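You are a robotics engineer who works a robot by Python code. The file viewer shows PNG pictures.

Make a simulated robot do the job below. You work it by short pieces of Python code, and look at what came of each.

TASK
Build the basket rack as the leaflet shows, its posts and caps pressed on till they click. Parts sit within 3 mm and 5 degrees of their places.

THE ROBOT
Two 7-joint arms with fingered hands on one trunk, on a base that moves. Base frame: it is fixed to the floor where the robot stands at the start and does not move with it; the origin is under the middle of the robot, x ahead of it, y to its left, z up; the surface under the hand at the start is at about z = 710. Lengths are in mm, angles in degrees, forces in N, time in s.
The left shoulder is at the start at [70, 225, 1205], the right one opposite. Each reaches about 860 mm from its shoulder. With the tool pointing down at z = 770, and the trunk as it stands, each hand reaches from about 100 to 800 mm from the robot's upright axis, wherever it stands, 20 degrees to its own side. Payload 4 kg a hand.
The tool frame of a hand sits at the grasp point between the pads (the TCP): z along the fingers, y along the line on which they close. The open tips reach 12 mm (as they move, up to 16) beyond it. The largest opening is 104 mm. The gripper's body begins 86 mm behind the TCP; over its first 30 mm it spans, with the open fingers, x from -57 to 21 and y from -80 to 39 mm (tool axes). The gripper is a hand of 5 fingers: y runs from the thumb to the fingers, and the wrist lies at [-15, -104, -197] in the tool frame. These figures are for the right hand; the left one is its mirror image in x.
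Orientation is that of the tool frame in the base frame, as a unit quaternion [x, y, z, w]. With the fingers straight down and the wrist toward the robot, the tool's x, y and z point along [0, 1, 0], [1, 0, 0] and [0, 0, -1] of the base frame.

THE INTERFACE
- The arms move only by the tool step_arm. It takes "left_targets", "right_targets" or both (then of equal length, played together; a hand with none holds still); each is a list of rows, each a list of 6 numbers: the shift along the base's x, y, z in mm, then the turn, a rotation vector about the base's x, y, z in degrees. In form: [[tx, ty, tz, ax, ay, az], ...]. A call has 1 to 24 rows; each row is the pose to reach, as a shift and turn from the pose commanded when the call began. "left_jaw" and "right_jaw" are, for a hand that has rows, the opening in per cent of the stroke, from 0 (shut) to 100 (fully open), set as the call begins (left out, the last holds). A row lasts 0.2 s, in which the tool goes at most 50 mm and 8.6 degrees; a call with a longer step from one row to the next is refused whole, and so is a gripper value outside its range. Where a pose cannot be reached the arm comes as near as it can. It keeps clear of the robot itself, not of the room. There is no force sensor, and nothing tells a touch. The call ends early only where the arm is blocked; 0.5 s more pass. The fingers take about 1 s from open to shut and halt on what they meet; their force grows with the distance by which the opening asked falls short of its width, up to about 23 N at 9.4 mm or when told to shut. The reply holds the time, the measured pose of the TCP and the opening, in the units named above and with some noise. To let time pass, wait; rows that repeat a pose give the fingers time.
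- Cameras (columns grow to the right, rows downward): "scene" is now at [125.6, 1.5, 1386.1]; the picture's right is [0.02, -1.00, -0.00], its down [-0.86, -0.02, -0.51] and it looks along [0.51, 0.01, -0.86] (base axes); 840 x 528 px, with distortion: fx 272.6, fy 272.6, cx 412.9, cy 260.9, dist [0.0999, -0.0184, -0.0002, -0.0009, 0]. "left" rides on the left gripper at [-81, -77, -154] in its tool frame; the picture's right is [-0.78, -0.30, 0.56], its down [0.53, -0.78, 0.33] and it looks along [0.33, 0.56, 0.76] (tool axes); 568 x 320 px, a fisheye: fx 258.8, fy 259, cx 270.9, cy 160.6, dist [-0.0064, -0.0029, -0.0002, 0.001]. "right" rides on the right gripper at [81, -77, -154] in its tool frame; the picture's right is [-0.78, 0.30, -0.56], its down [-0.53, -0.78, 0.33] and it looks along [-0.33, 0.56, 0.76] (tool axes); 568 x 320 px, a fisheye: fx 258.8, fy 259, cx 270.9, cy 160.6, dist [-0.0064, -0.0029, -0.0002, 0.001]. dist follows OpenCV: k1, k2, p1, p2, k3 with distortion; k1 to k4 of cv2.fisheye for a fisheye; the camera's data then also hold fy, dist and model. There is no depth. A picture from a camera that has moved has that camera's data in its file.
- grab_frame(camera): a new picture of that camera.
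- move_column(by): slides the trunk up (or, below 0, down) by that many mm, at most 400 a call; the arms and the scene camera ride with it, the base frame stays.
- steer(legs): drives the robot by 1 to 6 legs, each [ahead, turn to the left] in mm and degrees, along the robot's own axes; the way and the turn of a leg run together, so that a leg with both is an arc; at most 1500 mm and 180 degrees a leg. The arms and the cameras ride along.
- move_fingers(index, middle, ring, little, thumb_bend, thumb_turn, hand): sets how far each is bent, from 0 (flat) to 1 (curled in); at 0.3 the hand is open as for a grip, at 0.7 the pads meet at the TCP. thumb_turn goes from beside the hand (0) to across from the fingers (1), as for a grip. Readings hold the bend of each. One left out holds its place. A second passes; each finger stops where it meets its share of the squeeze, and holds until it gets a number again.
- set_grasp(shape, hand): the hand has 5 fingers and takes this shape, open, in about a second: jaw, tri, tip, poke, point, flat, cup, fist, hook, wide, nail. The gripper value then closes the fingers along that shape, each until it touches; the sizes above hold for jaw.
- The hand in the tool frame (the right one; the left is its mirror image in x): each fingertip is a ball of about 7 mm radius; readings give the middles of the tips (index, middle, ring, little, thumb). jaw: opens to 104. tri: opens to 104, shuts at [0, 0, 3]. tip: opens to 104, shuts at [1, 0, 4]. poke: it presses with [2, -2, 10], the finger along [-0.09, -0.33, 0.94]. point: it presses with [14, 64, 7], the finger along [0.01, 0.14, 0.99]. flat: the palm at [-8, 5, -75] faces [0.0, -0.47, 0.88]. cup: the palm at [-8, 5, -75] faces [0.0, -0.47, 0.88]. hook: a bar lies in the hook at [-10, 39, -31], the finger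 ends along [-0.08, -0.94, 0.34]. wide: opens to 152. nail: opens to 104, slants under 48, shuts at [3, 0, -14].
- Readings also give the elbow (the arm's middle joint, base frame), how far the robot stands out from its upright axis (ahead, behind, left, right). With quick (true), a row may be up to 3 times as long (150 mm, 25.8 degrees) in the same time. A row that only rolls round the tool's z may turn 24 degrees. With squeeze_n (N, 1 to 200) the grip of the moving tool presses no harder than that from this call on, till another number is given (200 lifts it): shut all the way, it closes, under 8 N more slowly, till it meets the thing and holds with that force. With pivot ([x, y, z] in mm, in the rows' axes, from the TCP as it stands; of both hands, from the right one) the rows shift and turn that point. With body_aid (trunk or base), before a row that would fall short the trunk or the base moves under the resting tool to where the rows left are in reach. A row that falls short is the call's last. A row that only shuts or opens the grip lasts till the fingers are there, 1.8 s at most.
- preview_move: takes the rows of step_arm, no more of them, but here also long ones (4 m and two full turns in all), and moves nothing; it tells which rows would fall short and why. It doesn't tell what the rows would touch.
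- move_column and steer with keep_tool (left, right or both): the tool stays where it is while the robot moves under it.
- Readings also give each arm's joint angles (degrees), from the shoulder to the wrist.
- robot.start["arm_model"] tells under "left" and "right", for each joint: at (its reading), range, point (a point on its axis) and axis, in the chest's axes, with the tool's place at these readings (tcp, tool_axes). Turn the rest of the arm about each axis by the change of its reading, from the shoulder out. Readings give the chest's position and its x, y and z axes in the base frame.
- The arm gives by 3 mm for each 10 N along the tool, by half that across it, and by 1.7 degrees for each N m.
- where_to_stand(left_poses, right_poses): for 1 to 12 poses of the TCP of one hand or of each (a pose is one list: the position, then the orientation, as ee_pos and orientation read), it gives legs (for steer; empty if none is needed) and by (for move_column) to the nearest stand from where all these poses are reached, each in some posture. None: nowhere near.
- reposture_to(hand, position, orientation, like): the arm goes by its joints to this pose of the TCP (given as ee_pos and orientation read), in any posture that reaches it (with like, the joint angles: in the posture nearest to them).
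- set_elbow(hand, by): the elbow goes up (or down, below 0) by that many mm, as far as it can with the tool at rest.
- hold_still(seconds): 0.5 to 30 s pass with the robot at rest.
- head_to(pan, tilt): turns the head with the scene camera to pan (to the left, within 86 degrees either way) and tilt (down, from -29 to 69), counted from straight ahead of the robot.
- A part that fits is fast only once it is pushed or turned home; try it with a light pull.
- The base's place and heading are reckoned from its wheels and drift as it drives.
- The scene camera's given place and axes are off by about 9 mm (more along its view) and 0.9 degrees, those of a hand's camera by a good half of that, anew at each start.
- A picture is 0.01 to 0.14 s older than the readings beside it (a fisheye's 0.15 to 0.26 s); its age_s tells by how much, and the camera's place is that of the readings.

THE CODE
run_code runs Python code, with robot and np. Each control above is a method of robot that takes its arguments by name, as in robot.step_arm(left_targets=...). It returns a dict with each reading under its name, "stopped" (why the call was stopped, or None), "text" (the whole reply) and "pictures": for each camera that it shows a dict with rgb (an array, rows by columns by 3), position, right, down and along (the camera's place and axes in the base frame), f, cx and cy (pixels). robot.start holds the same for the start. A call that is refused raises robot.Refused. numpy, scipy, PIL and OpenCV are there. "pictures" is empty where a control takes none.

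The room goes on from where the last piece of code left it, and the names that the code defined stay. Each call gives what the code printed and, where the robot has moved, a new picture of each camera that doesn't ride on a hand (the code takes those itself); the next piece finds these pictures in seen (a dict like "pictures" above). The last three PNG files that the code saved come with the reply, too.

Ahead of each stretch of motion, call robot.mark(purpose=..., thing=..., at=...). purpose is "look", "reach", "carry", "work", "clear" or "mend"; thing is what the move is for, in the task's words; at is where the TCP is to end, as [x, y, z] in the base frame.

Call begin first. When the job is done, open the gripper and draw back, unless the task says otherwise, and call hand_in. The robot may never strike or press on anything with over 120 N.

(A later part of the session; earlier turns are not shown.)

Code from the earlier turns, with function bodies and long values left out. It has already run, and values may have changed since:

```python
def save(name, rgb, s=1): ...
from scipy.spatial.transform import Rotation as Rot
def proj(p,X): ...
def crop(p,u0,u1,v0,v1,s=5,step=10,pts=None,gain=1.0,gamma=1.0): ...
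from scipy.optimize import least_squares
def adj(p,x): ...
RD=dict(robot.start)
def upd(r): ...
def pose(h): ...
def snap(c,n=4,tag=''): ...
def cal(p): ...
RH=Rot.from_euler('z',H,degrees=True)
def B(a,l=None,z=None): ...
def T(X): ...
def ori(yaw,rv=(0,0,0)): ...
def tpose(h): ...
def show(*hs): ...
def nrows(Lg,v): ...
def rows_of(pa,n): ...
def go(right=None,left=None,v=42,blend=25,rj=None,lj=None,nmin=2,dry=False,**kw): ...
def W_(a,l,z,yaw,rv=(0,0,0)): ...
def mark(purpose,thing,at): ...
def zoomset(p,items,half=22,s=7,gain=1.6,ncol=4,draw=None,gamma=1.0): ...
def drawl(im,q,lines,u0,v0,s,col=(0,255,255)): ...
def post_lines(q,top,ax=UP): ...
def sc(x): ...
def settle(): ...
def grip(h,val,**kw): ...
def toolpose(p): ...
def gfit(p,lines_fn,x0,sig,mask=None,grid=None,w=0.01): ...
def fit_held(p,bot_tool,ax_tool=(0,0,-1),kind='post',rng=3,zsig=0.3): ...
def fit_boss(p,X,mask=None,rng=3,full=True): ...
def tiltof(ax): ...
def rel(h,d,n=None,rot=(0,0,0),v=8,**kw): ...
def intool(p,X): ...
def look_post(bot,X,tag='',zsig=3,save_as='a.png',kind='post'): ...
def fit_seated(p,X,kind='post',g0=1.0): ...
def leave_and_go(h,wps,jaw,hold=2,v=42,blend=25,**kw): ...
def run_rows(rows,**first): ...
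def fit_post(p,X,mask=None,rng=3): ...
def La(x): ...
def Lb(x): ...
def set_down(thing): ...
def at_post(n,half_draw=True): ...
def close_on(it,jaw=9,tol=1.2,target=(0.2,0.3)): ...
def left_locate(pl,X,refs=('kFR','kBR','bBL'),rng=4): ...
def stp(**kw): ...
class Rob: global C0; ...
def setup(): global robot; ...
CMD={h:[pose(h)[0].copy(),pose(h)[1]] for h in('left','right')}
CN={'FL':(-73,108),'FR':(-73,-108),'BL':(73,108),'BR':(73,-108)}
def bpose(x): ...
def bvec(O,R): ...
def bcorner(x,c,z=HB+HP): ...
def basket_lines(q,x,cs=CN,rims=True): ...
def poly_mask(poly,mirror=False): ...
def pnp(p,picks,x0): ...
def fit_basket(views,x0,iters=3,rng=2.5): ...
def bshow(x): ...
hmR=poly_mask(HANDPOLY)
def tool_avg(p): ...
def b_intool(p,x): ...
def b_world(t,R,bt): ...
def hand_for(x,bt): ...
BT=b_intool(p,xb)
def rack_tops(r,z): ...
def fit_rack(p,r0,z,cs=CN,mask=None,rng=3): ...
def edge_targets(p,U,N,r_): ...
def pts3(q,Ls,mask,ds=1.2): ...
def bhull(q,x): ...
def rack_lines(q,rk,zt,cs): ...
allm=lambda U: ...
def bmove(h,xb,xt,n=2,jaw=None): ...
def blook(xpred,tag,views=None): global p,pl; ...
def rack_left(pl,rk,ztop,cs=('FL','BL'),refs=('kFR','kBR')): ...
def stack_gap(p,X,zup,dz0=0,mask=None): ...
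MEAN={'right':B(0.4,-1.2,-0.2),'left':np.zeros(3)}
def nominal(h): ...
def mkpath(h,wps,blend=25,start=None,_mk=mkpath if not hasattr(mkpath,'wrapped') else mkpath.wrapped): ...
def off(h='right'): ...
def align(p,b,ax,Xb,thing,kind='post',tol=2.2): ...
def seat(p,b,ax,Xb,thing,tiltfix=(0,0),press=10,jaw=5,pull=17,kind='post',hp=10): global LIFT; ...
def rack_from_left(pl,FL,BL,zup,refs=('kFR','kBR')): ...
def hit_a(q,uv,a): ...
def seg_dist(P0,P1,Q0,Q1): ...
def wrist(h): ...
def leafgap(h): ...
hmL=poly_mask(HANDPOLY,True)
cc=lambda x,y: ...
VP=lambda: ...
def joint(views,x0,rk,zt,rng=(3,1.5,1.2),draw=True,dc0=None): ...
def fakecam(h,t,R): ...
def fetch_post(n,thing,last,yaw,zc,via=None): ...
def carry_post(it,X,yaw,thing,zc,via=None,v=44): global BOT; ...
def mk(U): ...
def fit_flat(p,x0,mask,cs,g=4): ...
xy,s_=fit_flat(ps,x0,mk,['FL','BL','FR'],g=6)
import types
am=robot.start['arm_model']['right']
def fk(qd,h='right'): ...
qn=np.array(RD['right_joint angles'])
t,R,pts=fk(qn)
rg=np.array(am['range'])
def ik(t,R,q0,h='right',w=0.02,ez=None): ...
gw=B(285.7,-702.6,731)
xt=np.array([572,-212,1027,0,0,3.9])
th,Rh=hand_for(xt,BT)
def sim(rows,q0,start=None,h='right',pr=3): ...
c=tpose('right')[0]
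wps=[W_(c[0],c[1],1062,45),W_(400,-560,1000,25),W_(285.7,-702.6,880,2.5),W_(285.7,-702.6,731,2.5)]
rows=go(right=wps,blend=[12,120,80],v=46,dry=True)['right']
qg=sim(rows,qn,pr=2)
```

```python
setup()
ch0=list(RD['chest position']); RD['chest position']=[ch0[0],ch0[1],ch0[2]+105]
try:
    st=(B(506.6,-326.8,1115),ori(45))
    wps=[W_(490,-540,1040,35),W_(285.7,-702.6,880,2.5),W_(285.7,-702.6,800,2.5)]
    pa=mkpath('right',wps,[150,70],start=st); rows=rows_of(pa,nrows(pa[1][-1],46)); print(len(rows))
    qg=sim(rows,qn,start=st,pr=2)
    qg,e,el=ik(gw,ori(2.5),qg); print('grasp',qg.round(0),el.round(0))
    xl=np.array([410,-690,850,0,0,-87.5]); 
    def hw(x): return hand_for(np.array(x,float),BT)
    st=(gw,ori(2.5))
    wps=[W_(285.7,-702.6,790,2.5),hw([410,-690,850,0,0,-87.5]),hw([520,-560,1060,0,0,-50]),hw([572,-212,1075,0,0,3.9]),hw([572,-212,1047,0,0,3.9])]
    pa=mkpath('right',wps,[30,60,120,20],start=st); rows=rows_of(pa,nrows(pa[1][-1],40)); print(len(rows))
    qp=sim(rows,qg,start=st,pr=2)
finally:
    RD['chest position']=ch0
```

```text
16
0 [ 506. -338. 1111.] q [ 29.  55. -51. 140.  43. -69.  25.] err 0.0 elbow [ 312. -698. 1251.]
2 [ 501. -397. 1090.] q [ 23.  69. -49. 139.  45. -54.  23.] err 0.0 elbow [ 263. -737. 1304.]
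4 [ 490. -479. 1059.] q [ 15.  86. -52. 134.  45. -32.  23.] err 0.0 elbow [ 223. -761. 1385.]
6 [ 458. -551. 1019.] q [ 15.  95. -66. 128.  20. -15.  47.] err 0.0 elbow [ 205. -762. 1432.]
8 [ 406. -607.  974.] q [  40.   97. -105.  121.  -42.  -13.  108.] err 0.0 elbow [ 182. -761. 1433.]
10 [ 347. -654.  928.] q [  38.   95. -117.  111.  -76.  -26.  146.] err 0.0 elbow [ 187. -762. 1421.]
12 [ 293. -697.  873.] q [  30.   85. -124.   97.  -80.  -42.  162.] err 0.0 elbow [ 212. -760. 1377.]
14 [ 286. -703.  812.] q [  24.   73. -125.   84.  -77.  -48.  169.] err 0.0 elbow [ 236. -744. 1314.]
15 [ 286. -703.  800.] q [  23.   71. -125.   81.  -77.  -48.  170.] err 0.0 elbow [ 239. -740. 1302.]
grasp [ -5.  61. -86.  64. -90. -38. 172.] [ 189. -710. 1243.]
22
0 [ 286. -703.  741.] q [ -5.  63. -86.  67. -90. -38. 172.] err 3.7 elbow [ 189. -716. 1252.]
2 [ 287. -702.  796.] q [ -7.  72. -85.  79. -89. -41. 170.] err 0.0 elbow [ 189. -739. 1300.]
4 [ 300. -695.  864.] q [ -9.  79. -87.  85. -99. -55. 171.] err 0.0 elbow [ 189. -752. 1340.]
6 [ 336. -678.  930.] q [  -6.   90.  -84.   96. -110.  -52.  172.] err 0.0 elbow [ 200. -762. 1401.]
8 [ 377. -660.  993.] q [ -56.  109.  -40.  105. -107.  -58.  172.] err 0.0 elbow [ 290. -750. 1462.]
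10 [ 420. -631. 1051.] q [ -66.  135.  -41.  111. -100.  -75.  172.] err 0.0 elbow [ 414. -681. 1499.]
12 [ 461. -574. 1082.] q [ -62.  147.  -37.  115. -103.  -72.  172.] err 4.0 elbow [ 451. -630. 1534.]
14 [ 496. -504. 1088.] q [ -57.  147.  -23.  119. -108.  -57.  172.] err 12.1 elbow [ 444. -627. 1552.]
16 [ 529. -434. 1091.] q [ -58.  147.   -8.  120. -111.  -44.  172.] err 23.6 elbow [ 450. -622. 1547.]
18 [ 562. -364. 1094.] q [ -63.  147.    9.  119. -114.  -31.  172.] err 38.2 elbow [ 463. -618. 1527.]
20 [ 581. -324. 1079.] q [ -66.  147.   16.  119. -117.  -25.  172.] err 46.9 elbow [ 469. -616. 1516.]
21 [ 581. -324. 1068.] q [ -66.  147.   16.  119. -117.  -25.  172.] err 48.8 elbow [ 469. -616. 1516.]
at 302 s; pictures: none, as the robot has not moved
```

```python
setup()
ch0=list(RD['chest position'])
def hw(x): return hand_for(np.array(x,float),BT)
for back,up in ((0,105),(120,105),(120,0)):
  RD['chest position']=list(np.array(ch0)+B(-back,0,up))
  try:
    for q0 in ([-20,20,20,65,80,-45,-70],[5,20,-10,65,80,-45,-50]):
        qg,e,el=ik(gw,ori(2.5),np.array(q0,float)); print('== back',back,'up',up,'grasp',qg.round(0),el.round(0))
        st=(gw,ori(2.5))
        wps=[W_(285.7,-702.6,790,2.5),hw([430,-680,850,0,0,-80]),hw([540,-540,1060,0,0,-40]),hw([572,-212,1075,0,0,3.9]),hw([572,-212,1047,0,0,3.9])]
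        pa=mkpath('right',wps,[30,60,120,20],start=st); rows=rows_of(pa,nrows(pa[1][-1],40))
        qp=sim(rows,qg,start=st,pr=4)
  finally:
    RD['chest position']=ch0
```

```text
== back 0 up 105 grasp [-30.  16.  35.  61.  90. -41. -96.] [  64. -527. 1139.]
0 [ 286. -703.  742.] q [-32.  16.  35.  65.  89. -41. -93.] err 0.0 elbow [  55. -526. 1144.]
4 [ 311. -701.  850.] q [-41.  17.  41.  81.  99. -55. -97.] err 0.0 elbow [  16. -535. 1174.]
8 [ 393. -664.  976.] q [-43.  31.  40.  98. 102. -68. -88.] err 0.0 elbow [  30. -605. 1205.]
12 [ 479. -586. 1076.] q [-29.  49.  28. 107. 106. -76. -76.] err 0.0 elbow [ 117. -686. 1230.]
16 [ 538. -440. 1091.] q [  6.  46.  -7. 109.  98. -82. -68.] err 0.0 elbow [ 246. -670. 1193.]
20 [ 581. -324. 1079.] q [ 26.  30. -27.  96.  90. -90. -71.] err 0.0 elbow [ 352. -592. 1167.]
21 [ 581. -324. 1068.] q [ 26.  29. -27.  95.  90. -89. -72.] err 0.0 elbow [ 350. -591. 1164.]
== back 0 up 105 grasp [-32.  18.  30.  61.  96. -38. -96.] [  58. -540. 1147.]
0 [ 286. -703.  742.] q [-34.  19.  30.  65.  95. -37. -93.] err 0.0 elbow [  49. -541. 1153.]
4 [ 311. -701.  850.] q [-43.  20.  38.  81. 104. -51. -98.] err 0.0 elbow [   9. -550. 1187.]
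8 [ 393. -664.  976.] q [-46.  34.  38.  98. 106. -63. -89.] err 0.0 elbow [  25. -622. 1224.]
12 [ 479. -586. 1076.] q [-33.  54.  27. 107. 110. -71. -78.] err 0.0 elbow [ 116. -702. 1254.]
16 [ 538. -440. 1091.] q [  7.  50. -11. 109. 100. -78. -69.] err 0.0 elbow [ 247. -684. 1209.]
20 [ 581. -324. 1079.] q [ 28.  32. -30.  96.  92. -87. -71.] err 0.0 elbow [ 355. -603. 1175.]
21 [ 581. -324. 1068.] q [ 27.  32. -30.  95.  92. -87. -72.] err 0.0 elbow [ 352. -601. 1173.]
== back 120 up 105 grasp [-18.  21.  24.  59.  80. -35. -79.] [   8. -555. 1124.]
0 [ 286. -703.  742.] q [-20.  21.  24.  62.  78. -35. -75.] err 0.0 elbow [  -1. -556. 1127.]
4 [ 311. -701.  850.] q [-28.  24.  32.  79.  90. -49. -83.] err 0.0 elbow [ -39. -570. 1149.]
8 [ 393. -664.  976.] q [-22.  38.  27.  90.  94. -65. -78.] err 0.0 elbow [   5. -639. 1177.]
12 [ 479. -586. 1076.] q [  5.  47.   7.  89.  97. -81. -73.] err 0.0 elbow [ 121. -677. 1200.]
16 [ 538. -440. 1091.] q [ 30.  34. -15.  82.  90. -91. -74.] err 0.0 elbow [ 239. -617. 1188.]
20 [ 581. -324. 1079.] q [ 45.  18. -28.  62.  85. -96. -84.] err 0.0 elbow [ 326. -531. 1208.]
21 [ 581. -324. 1068.] q [ 45.  17. -28.  61.  85. -95. -86.] err 0.0 elbow [ 325. -529. 1206.]
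== back 120 up 105 grasp [-20.  26.  15.  59.  89. -29. -78.] [   2. -578. 1137.]
0 [ 286. -703.  742.] q [-22.  27.  15.  62.  87. -29. -73.] err 0.0 elbow [  -7. -582. 1142.]
4 [ 311. -701.  850.] q [-32.  29.  25.  79.  98. -42. -84.] err 0.0 elbow [ -47. -595. 1168.]
8 [ 393. -664.  976.] q [-26.  44.  22.  90. 102. -58. -79.] err 0.0 elbow [  -1. -663. 1202.]
12 [ 479. -586. 1076.] q [  4.  53.   2.  89. 103. -76. -74.] err 0.0 elbow [ 116. -696. 1222.]
16 [ 538. -440. 1091.] q [ 31.  37. -20.  82.  94. -87. -74.] err 0.0 elbow [ 238. -632. 1200.]
20 [ 581. -324. 1079.] q [ 46.  20. -32.  62.  89. -93. -84.] err 0.0 elbow [ 328. -541. 1215.]
21 [ 581. -324. 1068.] q [ 46.  19. -32.  61.  89. -92. -86.] err 0.0 elbow [ 327. -539. 1213.]
== back 120 up 0 grasp [-31.  21.  31.  87.  64. -44. -53.] [ -53. -554. 1044.]
0 [ 286. -703.  742.] q [-32.  21.  31.  89.  63. -45. -51.] err 0.0 elbow [ -57. -555. 1046.]
4 [ 311. -701.  850.] q [-36.  25.  41. 100.  83. -55. -64.] err 0.0 elbow [ -74. -576. 1068.]
8 [ 393. -664.  976.] q [-26.  43.  37. 103.  95. -71. -63.] err 0.0 elbow [  -5. -661. 1097.]
12 [ 479. -586. 1076.] q [  9.  56.   9.  97. 104. -84. -60.] err 0.0 elbow [ 130. -710. 1140.]
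16 [ 538. -440. 1091.] q [ 39.  39. -17.  89.  98. -94. -61.] err 0.0 elbow [ 262. -642. 1124.]
20 [ 581. -324. 1079.] q [ 53.  21. -30.  71.  93. -99. -71.] err 0.0 elbow [ 346. -552. 1140.]
21 [ 581. -324. 1068.] q [ 52.  21. -30.  70.  93. -98. -72.] err 0.0 elbow [ 344. -551. 1136.]
== back 120 up 0 grasp [-35.  28.  23.  87.  69. -36. -47.] [ -62. -590. 1068.]
0 [ 286. -703.  742.] q [-36.  29.  24.  89.  68. -37. -45.] err 0.0 elbow [ -66. -591. 1072.]
4 [ 311. -701.  850.] q [-41.  31.  36. 100.  89. -48. -63.] err 0.0 elbow [ -86. -604. 1095.]
8 [ 393. -664.  976.] q [-32.  48.  35. 103. 101. -64. -64.] err 0.0 elbow [ -15. -683. 1127.]
12 [ 479. -586. 1076.] q [  8.  62.   4.  97. 110. -77. -62.] err 0.0 elbow [ 121. -727. 1167.]
16 [ 538. -440. 1091.] q [ 40.  42. -21.  89. 101. -91. -61.] err 0.0 elbow [ 259. -654. 1136.]
20 [ 581. -324. 1079.] q [ 54.  23. -34.  71.  96. -96. -71.] err 0.0 elbow [ 346. -561. 1148.]
21 [ 581. -324. 1068.] q [ 53.  23. -34.  70.  96. -96. -72.] err 0.0 elbow [ 344. -561. 1144.]
at 302 s; pictures: none, as the robot has not moved
```

```python
setup()
ch0=list(RD['chest position']); RD['chest position']=list(np.array(ch0)+[0,0,105])
try:
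    hv=B(285.7,-702.6,815)
    qh,e,el=ik(hv,ori(2.5),np.array([-38,17,39,76,96,-50,-96.])); print(qh.round(1),el.round(0))
    for k in np.linspace(0,1,11):
        qk=qn+(qh-qn)*k; t,R,pts=fk(qk); M=(RH.inv()*R).as_matrix(); print(round(k,1),T(t).round(0),'yaw %.0f'%np.degrees(np.arctan2(M[1,1],M[0,1])),M[:,2].round(2),'elbow',T(pts[3]).round(0))
    # Cartesian with the elbow lowered first
    st=(B(506.6,-326.8,1115),ori(45))
    for ez in (1190,1160,1140):
        q1,e,el=ik(*st,qn,ez=ez); print('== start',q1.round(0),el.round(0))
        wps=[W_(490,-540,1040,35),W_(285.7,-702.6,880,2.5),W_(285.7,-702.6,800,2.5)]
        pa=mkpath('right',wps,[150,70],start=st); rows=rows_of(pa,nrows(pa[1][-1],46)); sim(rows,q1,start=st,pr=4)
finally:
    RD['chest position']=ch0
```

```text
[-42.   14.8  37.9  84.4  81.3 -43.2 -75.5] [   9. -521. 1174.]
0.0 [ 507. -326. 1120.] yaw 45 [-0.  0. -1.] elbow [ 325. -688. 1244.]
0.1 [ 529. -323. 1111.] yaw 47 [-0.    0.06 -1.  ] elbow [ 310. -675. 1218.]
0.2 [ 550. -328. 1097.] yaw 47 [ 0.    0.13 -0.99] elbow [ 290. -660. 1193.]
0.3 [ 568. -344. 1078.] yaw 45 [ 0.01  0.19 -0.98] elbow [ 264. -645. 1172.]
0.4 [ 581. -371. 1051.] yaw 42 [ 0.03  0.25 -0.97] elbow [ 234. -629. 1155.]
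0.5 [ 583. -409. 1017.] yaw 37 [ 0.06  0.28 -0.96] elbow [ 200. -613. 1143.]
0.6 [ 570. -458.  975.] yaw 31 [ 0.09  0.29 -0.95] elbow [ 163. -595. 1136.]
0.7 [ 537. -515.  928.] yaw 24 [ 0.11  0.26 -0.96] elbow [ 125. -578. 1136.]
0.8 [ 480. -578.  881.] yaw 17 [ 0.11  0.2  -0.97] elbow [  85. -559. 1142.]
0.9 [ 396. -642.  841.] yaw 10 [ 0.08  0.11 -0.99] elbow [  46. -541. 1155.]
1.0 [ 286. -703.  815.] yaw 3 [ 0.  0. -1.] elbow [   9. -521. 1174.]
== start [ 18.  44. -37. 140.  42. -80.  15.] [ 295. -655. 1190.]
0 [ 506. -338. 1111.] q [ 16.  46. -35. 140.  43. -78.  15.] err 0.0 elbow [ 284. -665. 1197.]
4 [ 490. -479. 1059.] q [-15.  81. -19. 134.  49. -37.  15.] err 0.0 elbow [ 203. -757. 1357.]
8 [ 406. -607.  974.] q [ 17.  97. -83. 121. -50. -15. 118.] err 0.0 elbow [ 197. -762. 1440.]
12 [ 293. -697.  873.] q [  6.  86. -99.  97. -81. -40. 162.] err 0.0 elbow [ 202. -760. 1378.]
15 [ 286. -703.  800.] q [  5.  73. -99.  81. -83. -42. 169.] err 0.0 elbow [ 207. -743. 1306.]
== start [ 12.  37. -30. 140.  40. -85.   9.] [ 278. -626. 1160.]
0 [ 506. -338. 1111.] q [ 10.  39. -28. 140.  41. -83.   8.] err 0.0 elbow [ 268. -635. 1165.]
4 [ 490. -479. 1059.] q [-24.  56.   3. 134.  55. -58.  -7.] err 0.0 elbow [ 144. -704. 1244.]
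8 [ 406. -607.  974.] q [-56.  43.  26. 121.  66. -39. -29.] err 0.0 elbow [  21. -658. 1273.]
12 [ 293. -697.  873.] q [-58.  29.  28.  97.  89. -28. -61.] err 0.0 elbow [ -26. -594. 1256.]
15 [ 286. -703.  800.] q [-46.  24.  25.  81.  96. -31. -78.] err 0.0 elbow [   5. -570. 1202.]
== start [  9.  32. -25. 140.  39. -90.   4.] [ 267. -600. 1140.]
0 [ 506. -338. 1111.] q [  7.  33. -23. 140.  40. -88.   3.] err 0.0 elbow [ 256. -609. 1144.]
4 [ 490. -479. 1059.] q [-23.  45.   7. 134.  54. -67. -14.] err 0.0 elbow [ 132. -666. 1200.]
8 [ 406. -607.  974.] q [-49.  34.  29. 121.  65. -50. -36.] err 0.0 elbow [  12. -617. 1232.]
12 [ 293. -697.  873.] q [-53.  22.  34.  97.  83. -37. -62.] err 0.0 elbow [ -25. -558. 1227.]
15 [ 286. -703.  800.] q [-43.  20.  31.  81.  89. -37. -78.] err 0.0 elbow [   9. -545. 1185.]
at 302 s; pictures: none, as the robot has not moved
```

```python
setup()
set_down('post 12')
c=tpose('right')[0]; mark('clear','post 12',c+[0,0,105])
grip('right',32)
r=upd(robot.move_column(by=105)); print(r['stopped'],RD['chest position'])
for h in ('left','right'): CMD[h]=[pose(h)[0]-MEAN[h],pose(h)[1]]
show(); settle()
pl=snap('left',8,'park4'); pr=snap('right',8,'above post 12')
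save('a.png',np.hstack([pl['rgb'],pr['rgb']]))
```

```text
None [216.2, -131.4, 1419.4]
left [ 589.4   81.8 1213.6] -50.24 [0.1  0.13] w 45.1 elbow [ 275.  343. 1415.] q [83.4, 87.1, -84.8, 122.8, 98.2, -53.0, -15.7] t 306.5
right [ 509.2 -325.1 1115.6] 44.9 [0.03 0.25] w 34.2 elbow [ 324. -690. 1242.] q [30.9, 52.5, -52.2, 140.1, 42.9, -71.2, 25.5] t 306.5
at 307 s; pictures: scene, a.png
```

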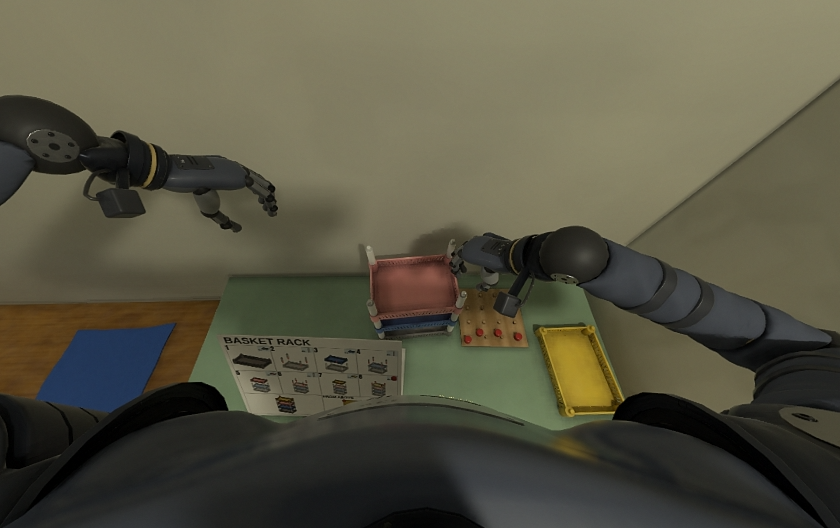

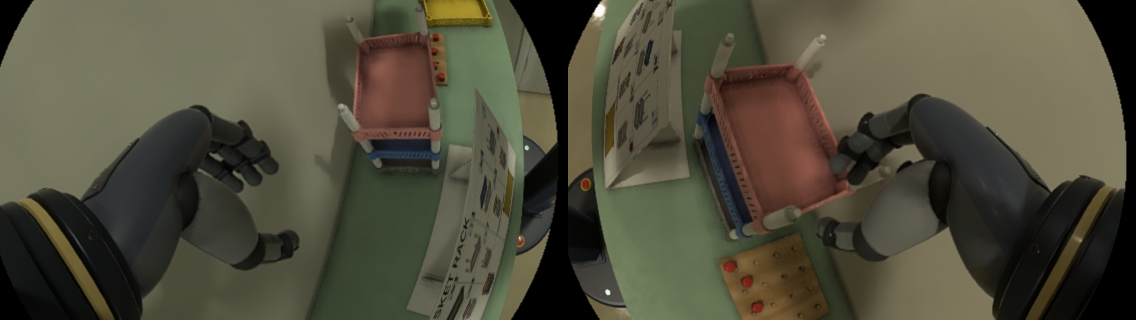

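```python
setup()
ZT=1036.5
r4=np.array([572.5,-213,3.9])
ims=[]
for p in (pr,pl):
    m=hmR if p['cam']=='right' else hmL
    r,s_=fit_rack(p,r4,ZT,CN,m,rng=5); print(p['cam'],r.round(2),'%.2f'%s_)
    tops=rack_tops(r,ZT); q=cal(p)
    for c in CN:
        X,s_=fit_post(p,tops[c],m); print('  ',c,T(X).round(1),'vs',T(tops[c]).round(1),'%.2f'%s_)
    it={c:proj(q,tops[c]-[0,0,30]) for c in CN}
    def dr(im,n,u0,v0,s): drawl(im,q,sum([post_lines(q,tops[c]) for c in CN],[]),u0,v0,s)
    ims.append(zoomset(p,it,30,6,ncol=4,draw=dr,gain=1.3)[0])
    if p is pr: r4r=r
    else: r4l=r
save('a.png',np.vstack(ims))
ps=snap('scene',8,'yellow1')
xy2,s_=fit_flat(ps,xy,None,CN,g=4); bshow(xy2)
im=crop(ps,520,640,315,425,7,gain=1.3); drawl(im,cal(ps),basket_lines(cal(ps),xy2),520,315,7); save('b.png',im)
```

```text
right [ 575.18 -212.18    4.99] 1.01
   FL [ 494.2 -108.1 1036.5] vs [ 493.1 -110.9 1036.5] 1.09
   FR [ 511.8 -326.8 1036.5] vs [ 511.8 -326.1 1036.5] 1.20
   BL [ 640.2  -96.6 1036.5] vs [ 638.5  -98.2 1036.5] 1.00
code21:23: RuntimeWarning: Mean of empty slice.
  return np.log1p(g/sat*2).mean(-1)
numpy/_core/_methods.py:144: RuntimeWarning: invalid value encountered in scalar divide
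  ret = ret.dtype.type(ret / rcount)
   BR [ 657.3 -313.4 1036.5] vs [ 657.3 -313.4 1036.5] nan
left [ 575.93 -213.71    4.71] 1.19
   FL [ 493.9 -112.3 1036.5] vs [ 494.3 -112.1 1036.5] 1.39
   FR [ 511.8 -329.2 1036.5] vs [ 512.1 -327.3 1036.5] 1.09
   BL [ 640.7 -100.3 1036.5] vs [ 639.8 -100.1 1036.5] 1.36
   BR [ 658.7 -316.8 1036.5] vs [ 657.6 -315.3 1036.5] 0.97
centre [ 399.4 -697.6  711.5] tilt [0. 0.] yaw -87.49 {'FL': [504.1, -619.9, 711.5], 'FR': [288.4, -629.4, 711.5], 'BL': [510.5, -765.8, 711.5], 'BR': [294.7, -775.2, 711.5]}
at 307 s; pictures: a.png, b.png
```

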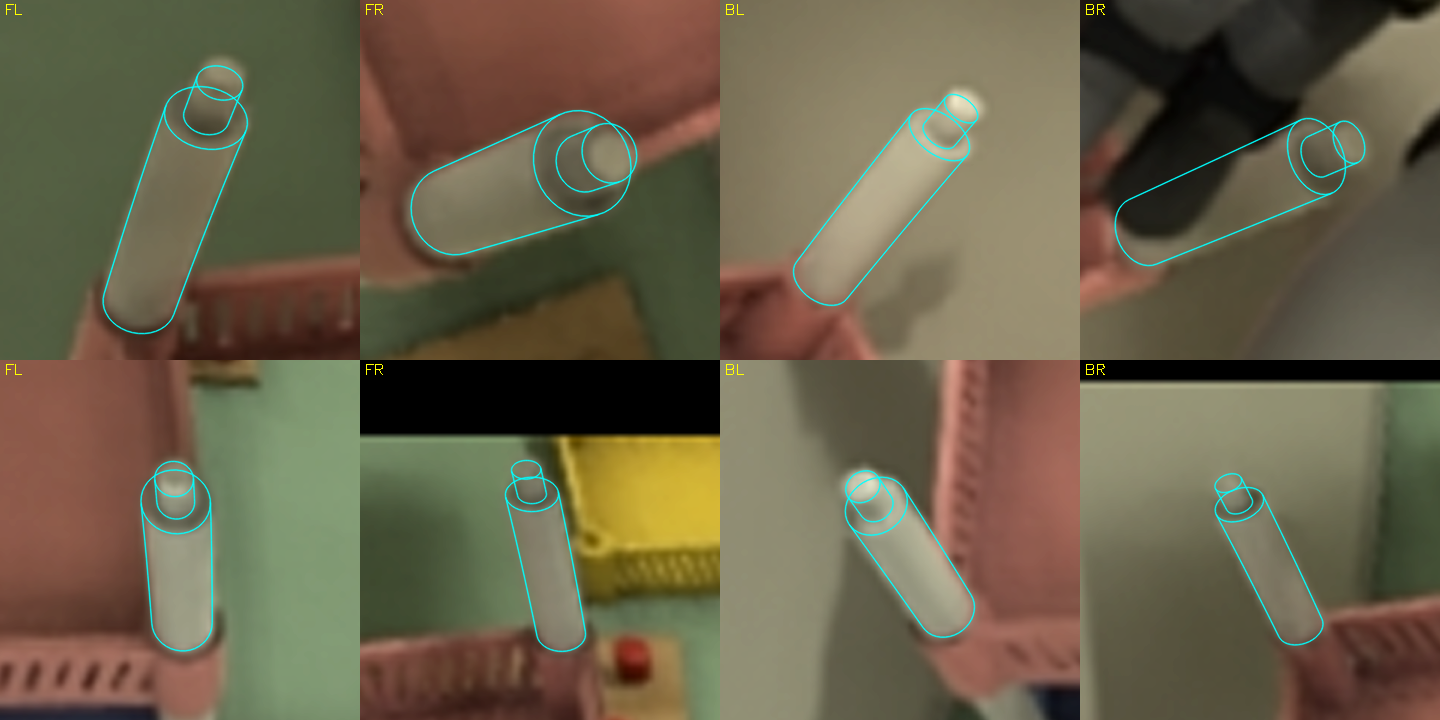

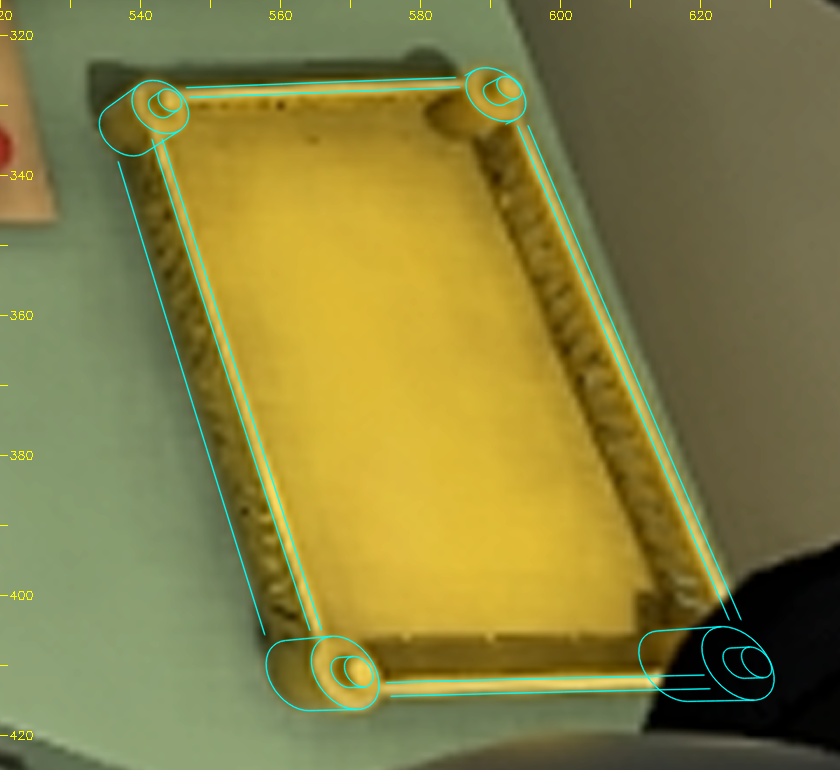

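```python
setup()
r4=np.array([575.6,-213.0,4.85]); ZT=1037.0
hv=B(285.7,-702.6,810); Ro=ori(7.0)
qh,e,el=ik(hv,Ro,np.array([-38,17,39,76,96,-50,-96.])); print(qh.round(1),el.round(0))
mark('reach','yellow basket',[285.7,-702.6,731])
r=upd(robot.reposture_to(hand='right',position=hv.round(1).tolist(),orientation=Ro.as_quat().round(5).tolist(),like=qh.round(1).tolist())); print(r['stopped'],r['text'][:300])
CMD['right']=[hv.copy(),Ro]
show()
r=upd(robot.set_grasp(shape='jaw',hand='right')); show('right'); print(off())
p=snap('right',8,'over yellow'); ps=snap('scene',4,'over yellow')
im=crop(p,0,568,0,320,2,gain=1.2); drawl(im,cal(p),basket_lines(cal(p),xy),0,0,2); save('a.png',im)
```

```text
[-41.4  16.9  36.6  81.8  84.4 -44.8 -80.7] [  13. -532. 1175.]
None time_s: 310.1
left_ee_pos: [512.1, 300.3, 1214.6]
left_orientation: [0.856, 0.517, 0.001, -0.001]
left_gripper_width: 45.1
left_shape: jaw
left_bend: [0.52, 0.52, 0.52, 0.52, 0.54, 1.0]
left_fingertips: [[-6.3, 31.3, 4.4], [11.0, 29.8, 3.1], [28.2, 31.3, 0.1], [42.1, 33.4, -12.1], [0.2, -30.5, 3.5]]
left [ 588.    81.5 1214.6] -50.24 [0.1  0.13] w 45.1 elbow [ 275.  343. 1415.] q [83.4, 87.0, -84.8, 122.8, 98.1, -53.0, -15.5] t 310.1
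right [ 285.9 -704.1  810.7] 7.09 [-0.07  0.09] w 34.2 elbow [  14. -534. 1174.] q [-41.6, 17.0, 36.5, 81.8, 84.6, -44.9, -80.8] t 310.1
right [ 287.2 -702.5  808.9] 7.09 [-0.07  0.09] w 99.0 elbow [  12. -532. 1174.] q [-41.5, 17.1, 36.4, 81.9, 84.5, -44.9, -80.6] t 311.0
[ 0.53180788  1.90705445 -1.8       ]
at 311 s; pictures: scene, a.png
```

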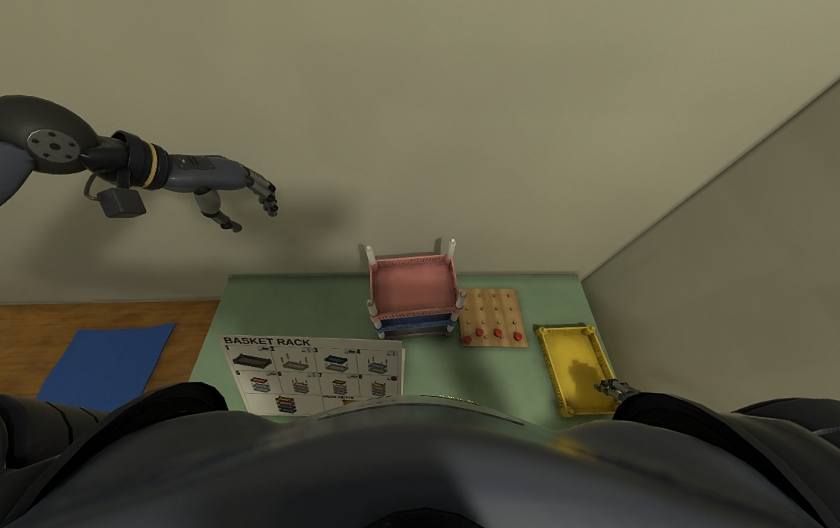

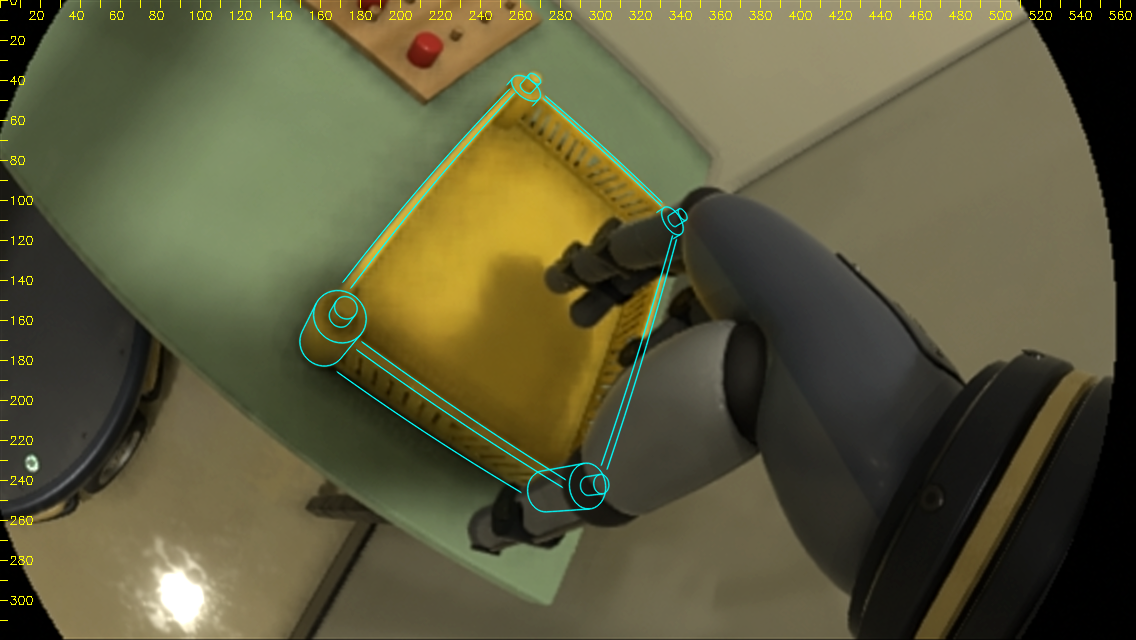

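```python
setup()
xy3,s_=fit_flat(p,xy,hmR,['FR','FL'],g=3); bshow(xy3); print(s_)
O,Rb=bpose(xy3); g=T(O+Rb.apply([0,-113.8,0])); print(g)
assert np.linalg.norm(g[:2]-[285.7,-702.6])<5
mark('reach','yellow basket',[g[0],g[1],731])
go(right=[W_(g[0],g[1],731,xy3[5]+94.5)],v=28,rj=38); show('right')
grip('right',0); settle(); show('right')
p=snap('right',8,'yellow gripped')
xg,s_=fit_flat(p,xy3,hmR,['FR','FL'],g=3); bshow(xg)
im=crop(p,0,568,0,320,2,gain=1.2); drawl(im,cal(p),basket_lines(cal(p),xg),0,0,2); save('a.png',im)
```

```text
centre [ 400.4 -698.2  711.5] tilt [0. 0.] yaw -87.58 {'FL': [505.2, -620.7, 711.5], 'FR': [289.4, -629.8, 711.5], 'BL': [511.4, -766.6, 711.5], 'BR': [295.6, -775.7, 711.5]}
1.1447222076866514
[ 286.69449008 -703.02013703  711.5       ]
right [ 286.6 -699.6  732.4] 6.57 [-0.04 -0.32] w 41.3 elbow [  68. -527. 1138.] q [-29.6, 16.2, 35.6, 60.5, 89.7, -43.6, -98.6] t 312.3
right [ 286.5 -700.6  731. ] 6.67 [-0.11 -0.23] w 0.0 elbow [  67. -529. 1142.] q [-29.6, 16.2, 35.6, 60.4, 89.7, -43.7, -98.8] t 315.1
centre [ 397.5 -699.6  711.5] tilt [0. 0.] yaw -87.62 {'FL': [502.3, -622.2, 711.5], 'FR': [286.5, -631.1, 711.5], 'BL': [508.4, -768.0, 711.5], 'BR': [292.6, -777.0, 711.5]}
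at 315 s; pictures: scene, a.png
```

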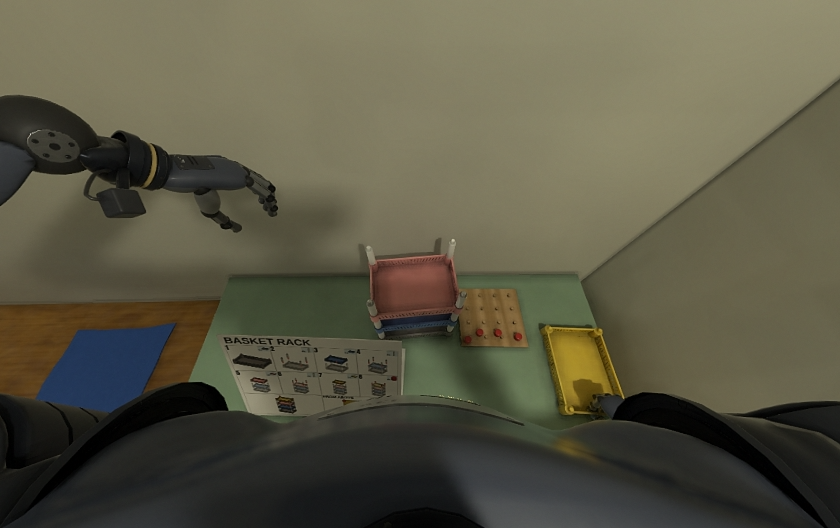

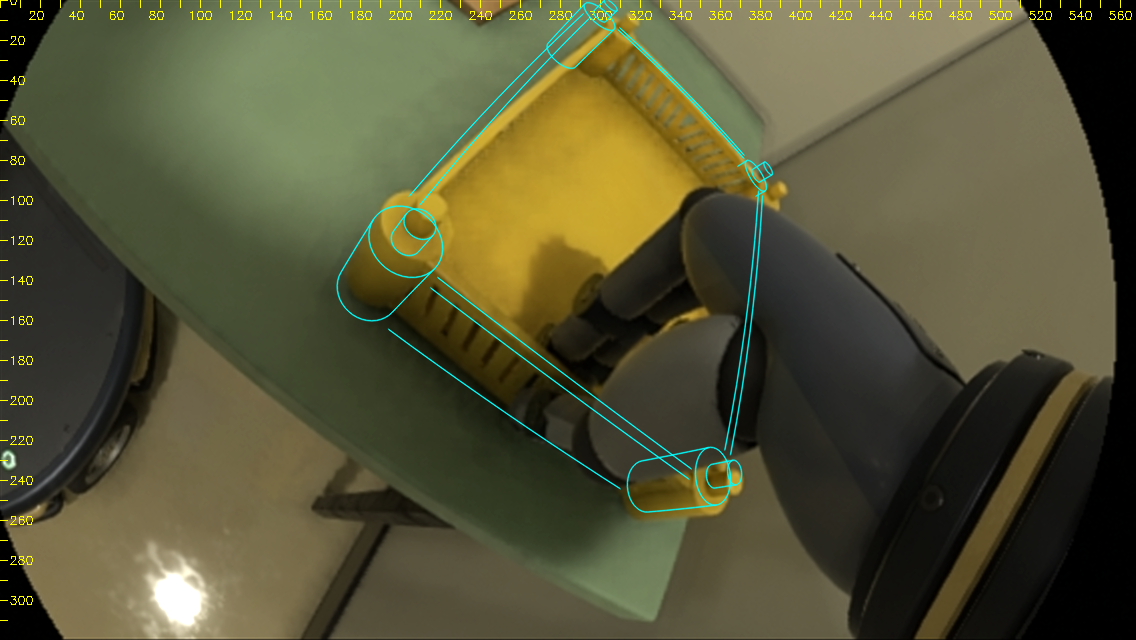

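```python
setup()
def hw(x,bt=None): return hand_for(np.array(x,float),bt or BT)
c=tpose('right')[0]
R1=hw([400,-700,770,0,0,-93])[1]
wps=[(B(c[0],c[1],800),R1),hw([440,-675,900,0,0,-80]),hw([535,-530,1066,0,0,-38])]
print([T(w[0]).round(0) for w in wps])
rows=go(right=wps,blend=[50,110],v=36,dry=True)['right']
sim(rows,RD['right_joint angles'],pr=3)
mark('carry','yellow basket',T(hw([*r4[:2],ZT-10,0,0,r4[2]])[0]))
go(right=wps,blend=[50,110],v=36); settle(); show('right')
p=snap('right',8,'yellow lifted')
xb=b_world(*toolpose(p),BT); bshow(xb)
im=crop(p,0,568,0,320,2,gain=1.2); drawl(im,cal(p),basket_lines(cal(p),xb),0,0,2); save('a.png',im)
```

```text
[array([ 287., -701.,  800.]), array([ 329., -696.,  921.]), array([ 466., -620., 1087.])]
15 rows: every row is in reach
right fingertips at the last pose, as now bent (base frame): [[662.0, -386.0, 1083.0], [678.0, -389.0, 1085.0], [693.0, -394.0, 1086.0], [708.0, -399.0, 1100.0], [665.0, -400.0, 1082.0]]
0 [ 286. -700.  738.] q [ -30.   16.   37.   61.   91.  -45. -100.] err 0.0 elbow [  63. -527. 1140.]
3 [ 292. -698.  813.] q [ -37.   12.   45.   72.  103.  -55. -108.] err 0.0 elbow [  29. -506. 1154.]
6 [ 330. -689.  911.] q [-44.  18.  44.  91. 101. -60. -94.] err 0.0 elbow [   1. -537. 1188.]
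9 [ 388. -660.  993.] q [-45.  30.  43. 102. 102. -67. -84.] err 0.0 elbow [  18. -599. 1211.]
12 [ 449. -627. 1066.] q [-37.  45.  38. 106. 106. -76. -78.] err 0.0 elbow [  78. -667. 1230.]
14 [ 466. -617. 1087.] q [-33.  49.  35. 106. 108. -78. -77.] err 0.0 elbow [ 102. -685. 1239.]
right [ 464.2 -620.  1087.1] 62.06 [ 8.36 13.98] w 0.0 elbow [  98. -685. 1238.] q [-33.8, 49.2, 35.7, 105.6, 108.4, -78.4, -77.5] t 319.1
centre [ 533.7 -530.2 1064.8] tilt [0.06 0.13] yaw -37.99 {'FL': [542.7, -400.1, 1064.9], 'FR': [409.7, -570.4, 1065.0], 'BL': [657.7, -490.0, 1064.5], 'BR': [524.8, -660.2, 1064.6]}
at 319 s; pictures: scene, a.png
```

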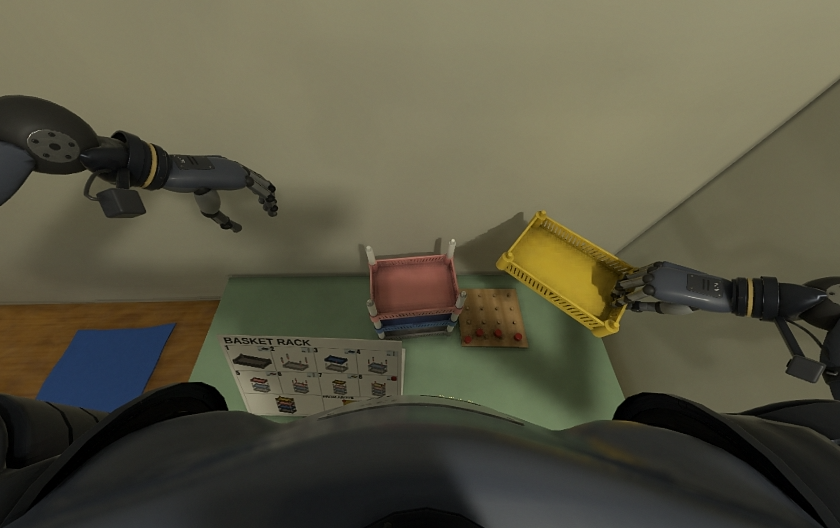

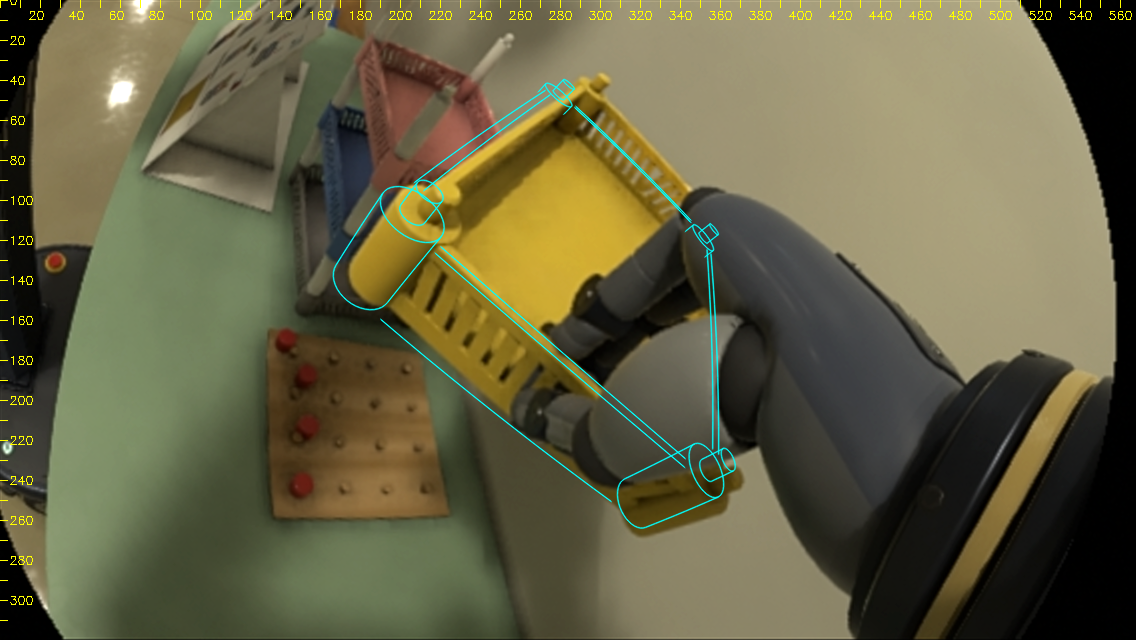

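```python
setup()
ps=snap('scene',8,'yellow lifted')
x1=pnp(p,{'FR':(222.5,96),'FL':(301,40),'BR':(367,239)},xb); bshow(x1)
x2,dc,E=joint([(p,hmR,['FR','BR','FL'],[])],x1,r4,ZT,rng=(5,4,3,3,2,1.5,1.2),draw=False); bshow(x2)
q=adj(cal(p),dc[0])
im=crop(p,150,400,20,280,4,gain=1.2); drawl(im,q,basket_lines(q,x2),150,20,4); save('a.png',im)
im=crop(ps,485,665,200,345,6,gain=1.2); drawl(im,cal(ps),basket_lines(cal(ps),x2),485,200,6); save('b.png',im)
```

```text
centre [ 539.8 -535.8 1074.2] tilt [ 3.89 -1.39] yaw -40.76 {'FL': [554.9, -406.7, 1083.3], 'FR': [414.1, -569.8, 1068.8], 'BL': [665.5, -501.8, 1079.5], 'BR': [524.7, -665.0, 1065.0]}
cam corr [[0.0, -0.0, 0.0, -0.0, 0.0, -0.0]] rms 0.42
basket [ 541.05 -535.46 1073.26    3.6    -1.64  -41.02]
socket - peg top {'FL': [63.0, -294.8, 44.8], 'FR': [-96.8, -242.1, 30.6], 'BL': [27.7, -402.9, 42.0], 'BR': [-132.1, -350.1, 27.7]}
centre [ 541.1 -535.5 1073.3] tilt [ 3.6  -1.64] yaw -41.02 {'FL': [556.7, -406.3, 1081.8], 'FR': [415.2, -568.9, 1067.6], 'BL': [666.9, -502.1, 1079.0], 'BR': [525.4, -664.6, 1064.7]}
at 319 s; pictures: a.png, b.png
```

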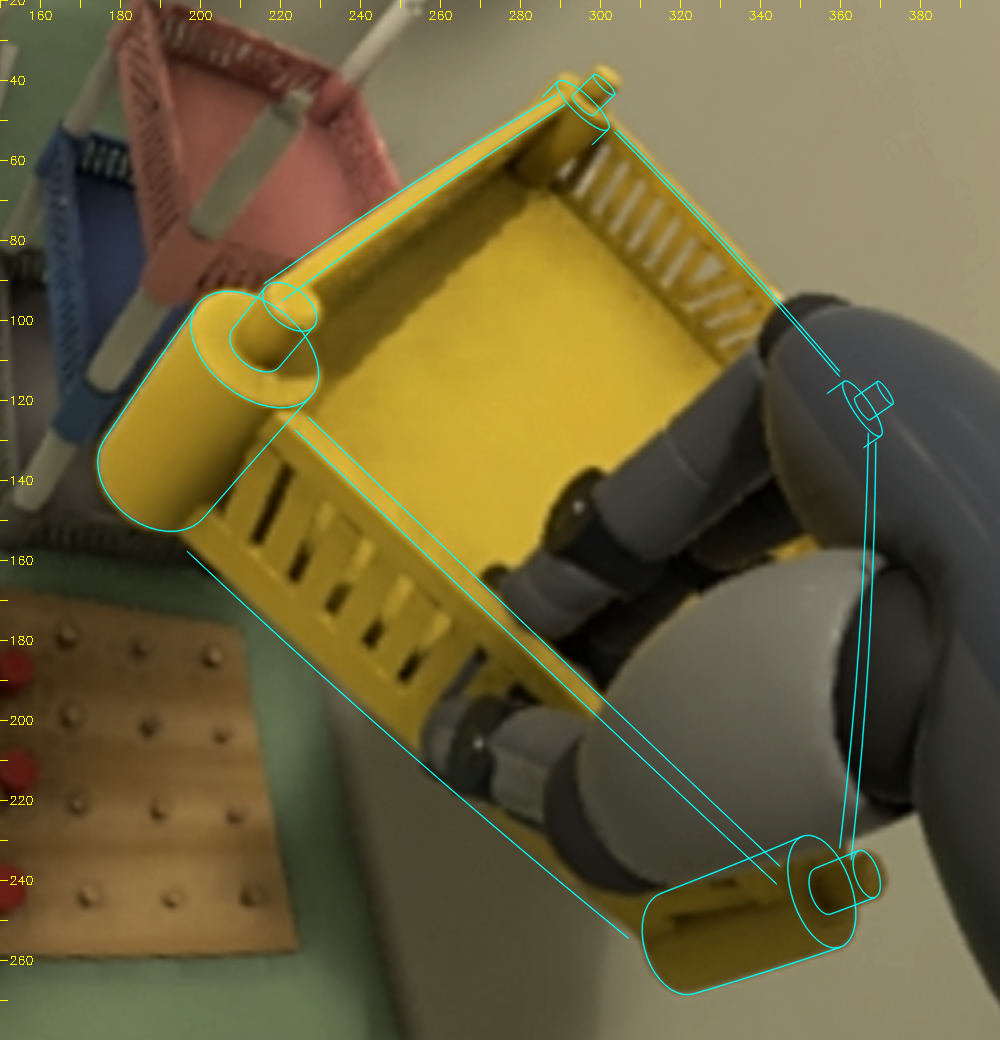

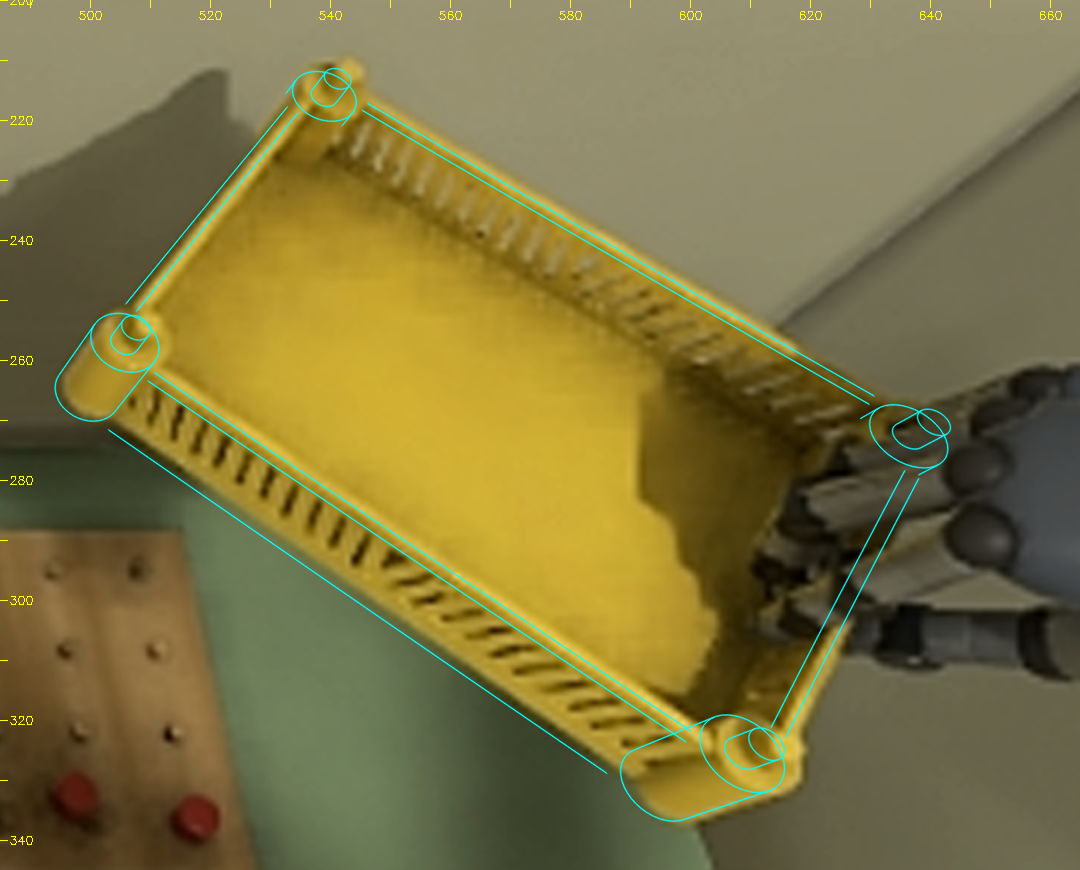

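```python
setup()
x2b=x2.copy(); x2b[3]+=0.35; x2b[2]+=0.7
BTy=b_intool(p,x2b)
wps=[hw([*r4[:2]+[0,-8],ZT+30,0,0,r4[2]-1],BTy),hw([*r4[:2],ZT+10,0,0,r4[2]],BTy)]
print([T(w[0]).round(0) for w in wps])
mark('carry','yellow basket',T(hw([*r4[:2],ZT-10,0,0,r4[2]],BTy)[0]))
go(right=wps,blend=[18],v=34); settle(); show('right')
p=snap('right',8,'yellow hover'); pl=snap('left',8,'yellow hover')
xb=b_world(*toolpose(p),BTy); bshow(xb)
views=[(p,hmR,['FR','BR','FL'],['FR','BR']),(pl,allm,['FL','BL'],['FL','BL'])]
x,dc,E=joint(views,xb,r4,ZT,rng=(5,4,3,3,2,1.5,1.2))
```

```text
[array([ 581., -333., 1087.]), array([ 583., -325., 1067.])]
right [ 582.8 -324.3 1064.8] 108.04 [-2.36 12.18] w 0.0 elbow [ 364. -598. 1178.] q [30.3, 31.0, -33.5, 94.6, 89.6, -89.0, -73.1] t 322.6
centre [ 576.6 -212.6 1045.6] tilt [ 0.17 -0.15] yaw 4.76 {'FL': [494.9, -111.0, 1045.7], 'FR': [512.8, -326.3, 1045.1], 'BL': [640.3, -98.9, 1046.1], 'BR': [658.3, -314.2, 1045.5]}
cam corr [[-0.44, 4.92, 0.98, 0.57, 0.13, -0.1], [0.72, 4.15, 0.53, 0.36, 0.02, -0.32]] rms 0.38
basket [ 577.95 -213.25 1042.39   -0.15   -0.29    5.73]
socket - peg top {'FL': [0.8, -1.5, 4.7], 'FR': [4.1, -1.2, 5.4], 'BL': [0.6, 0.7, 5.4], 'BR': [3.9, 1.0, 6.1]}
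at 323 s; pictures: scene, a.png
```

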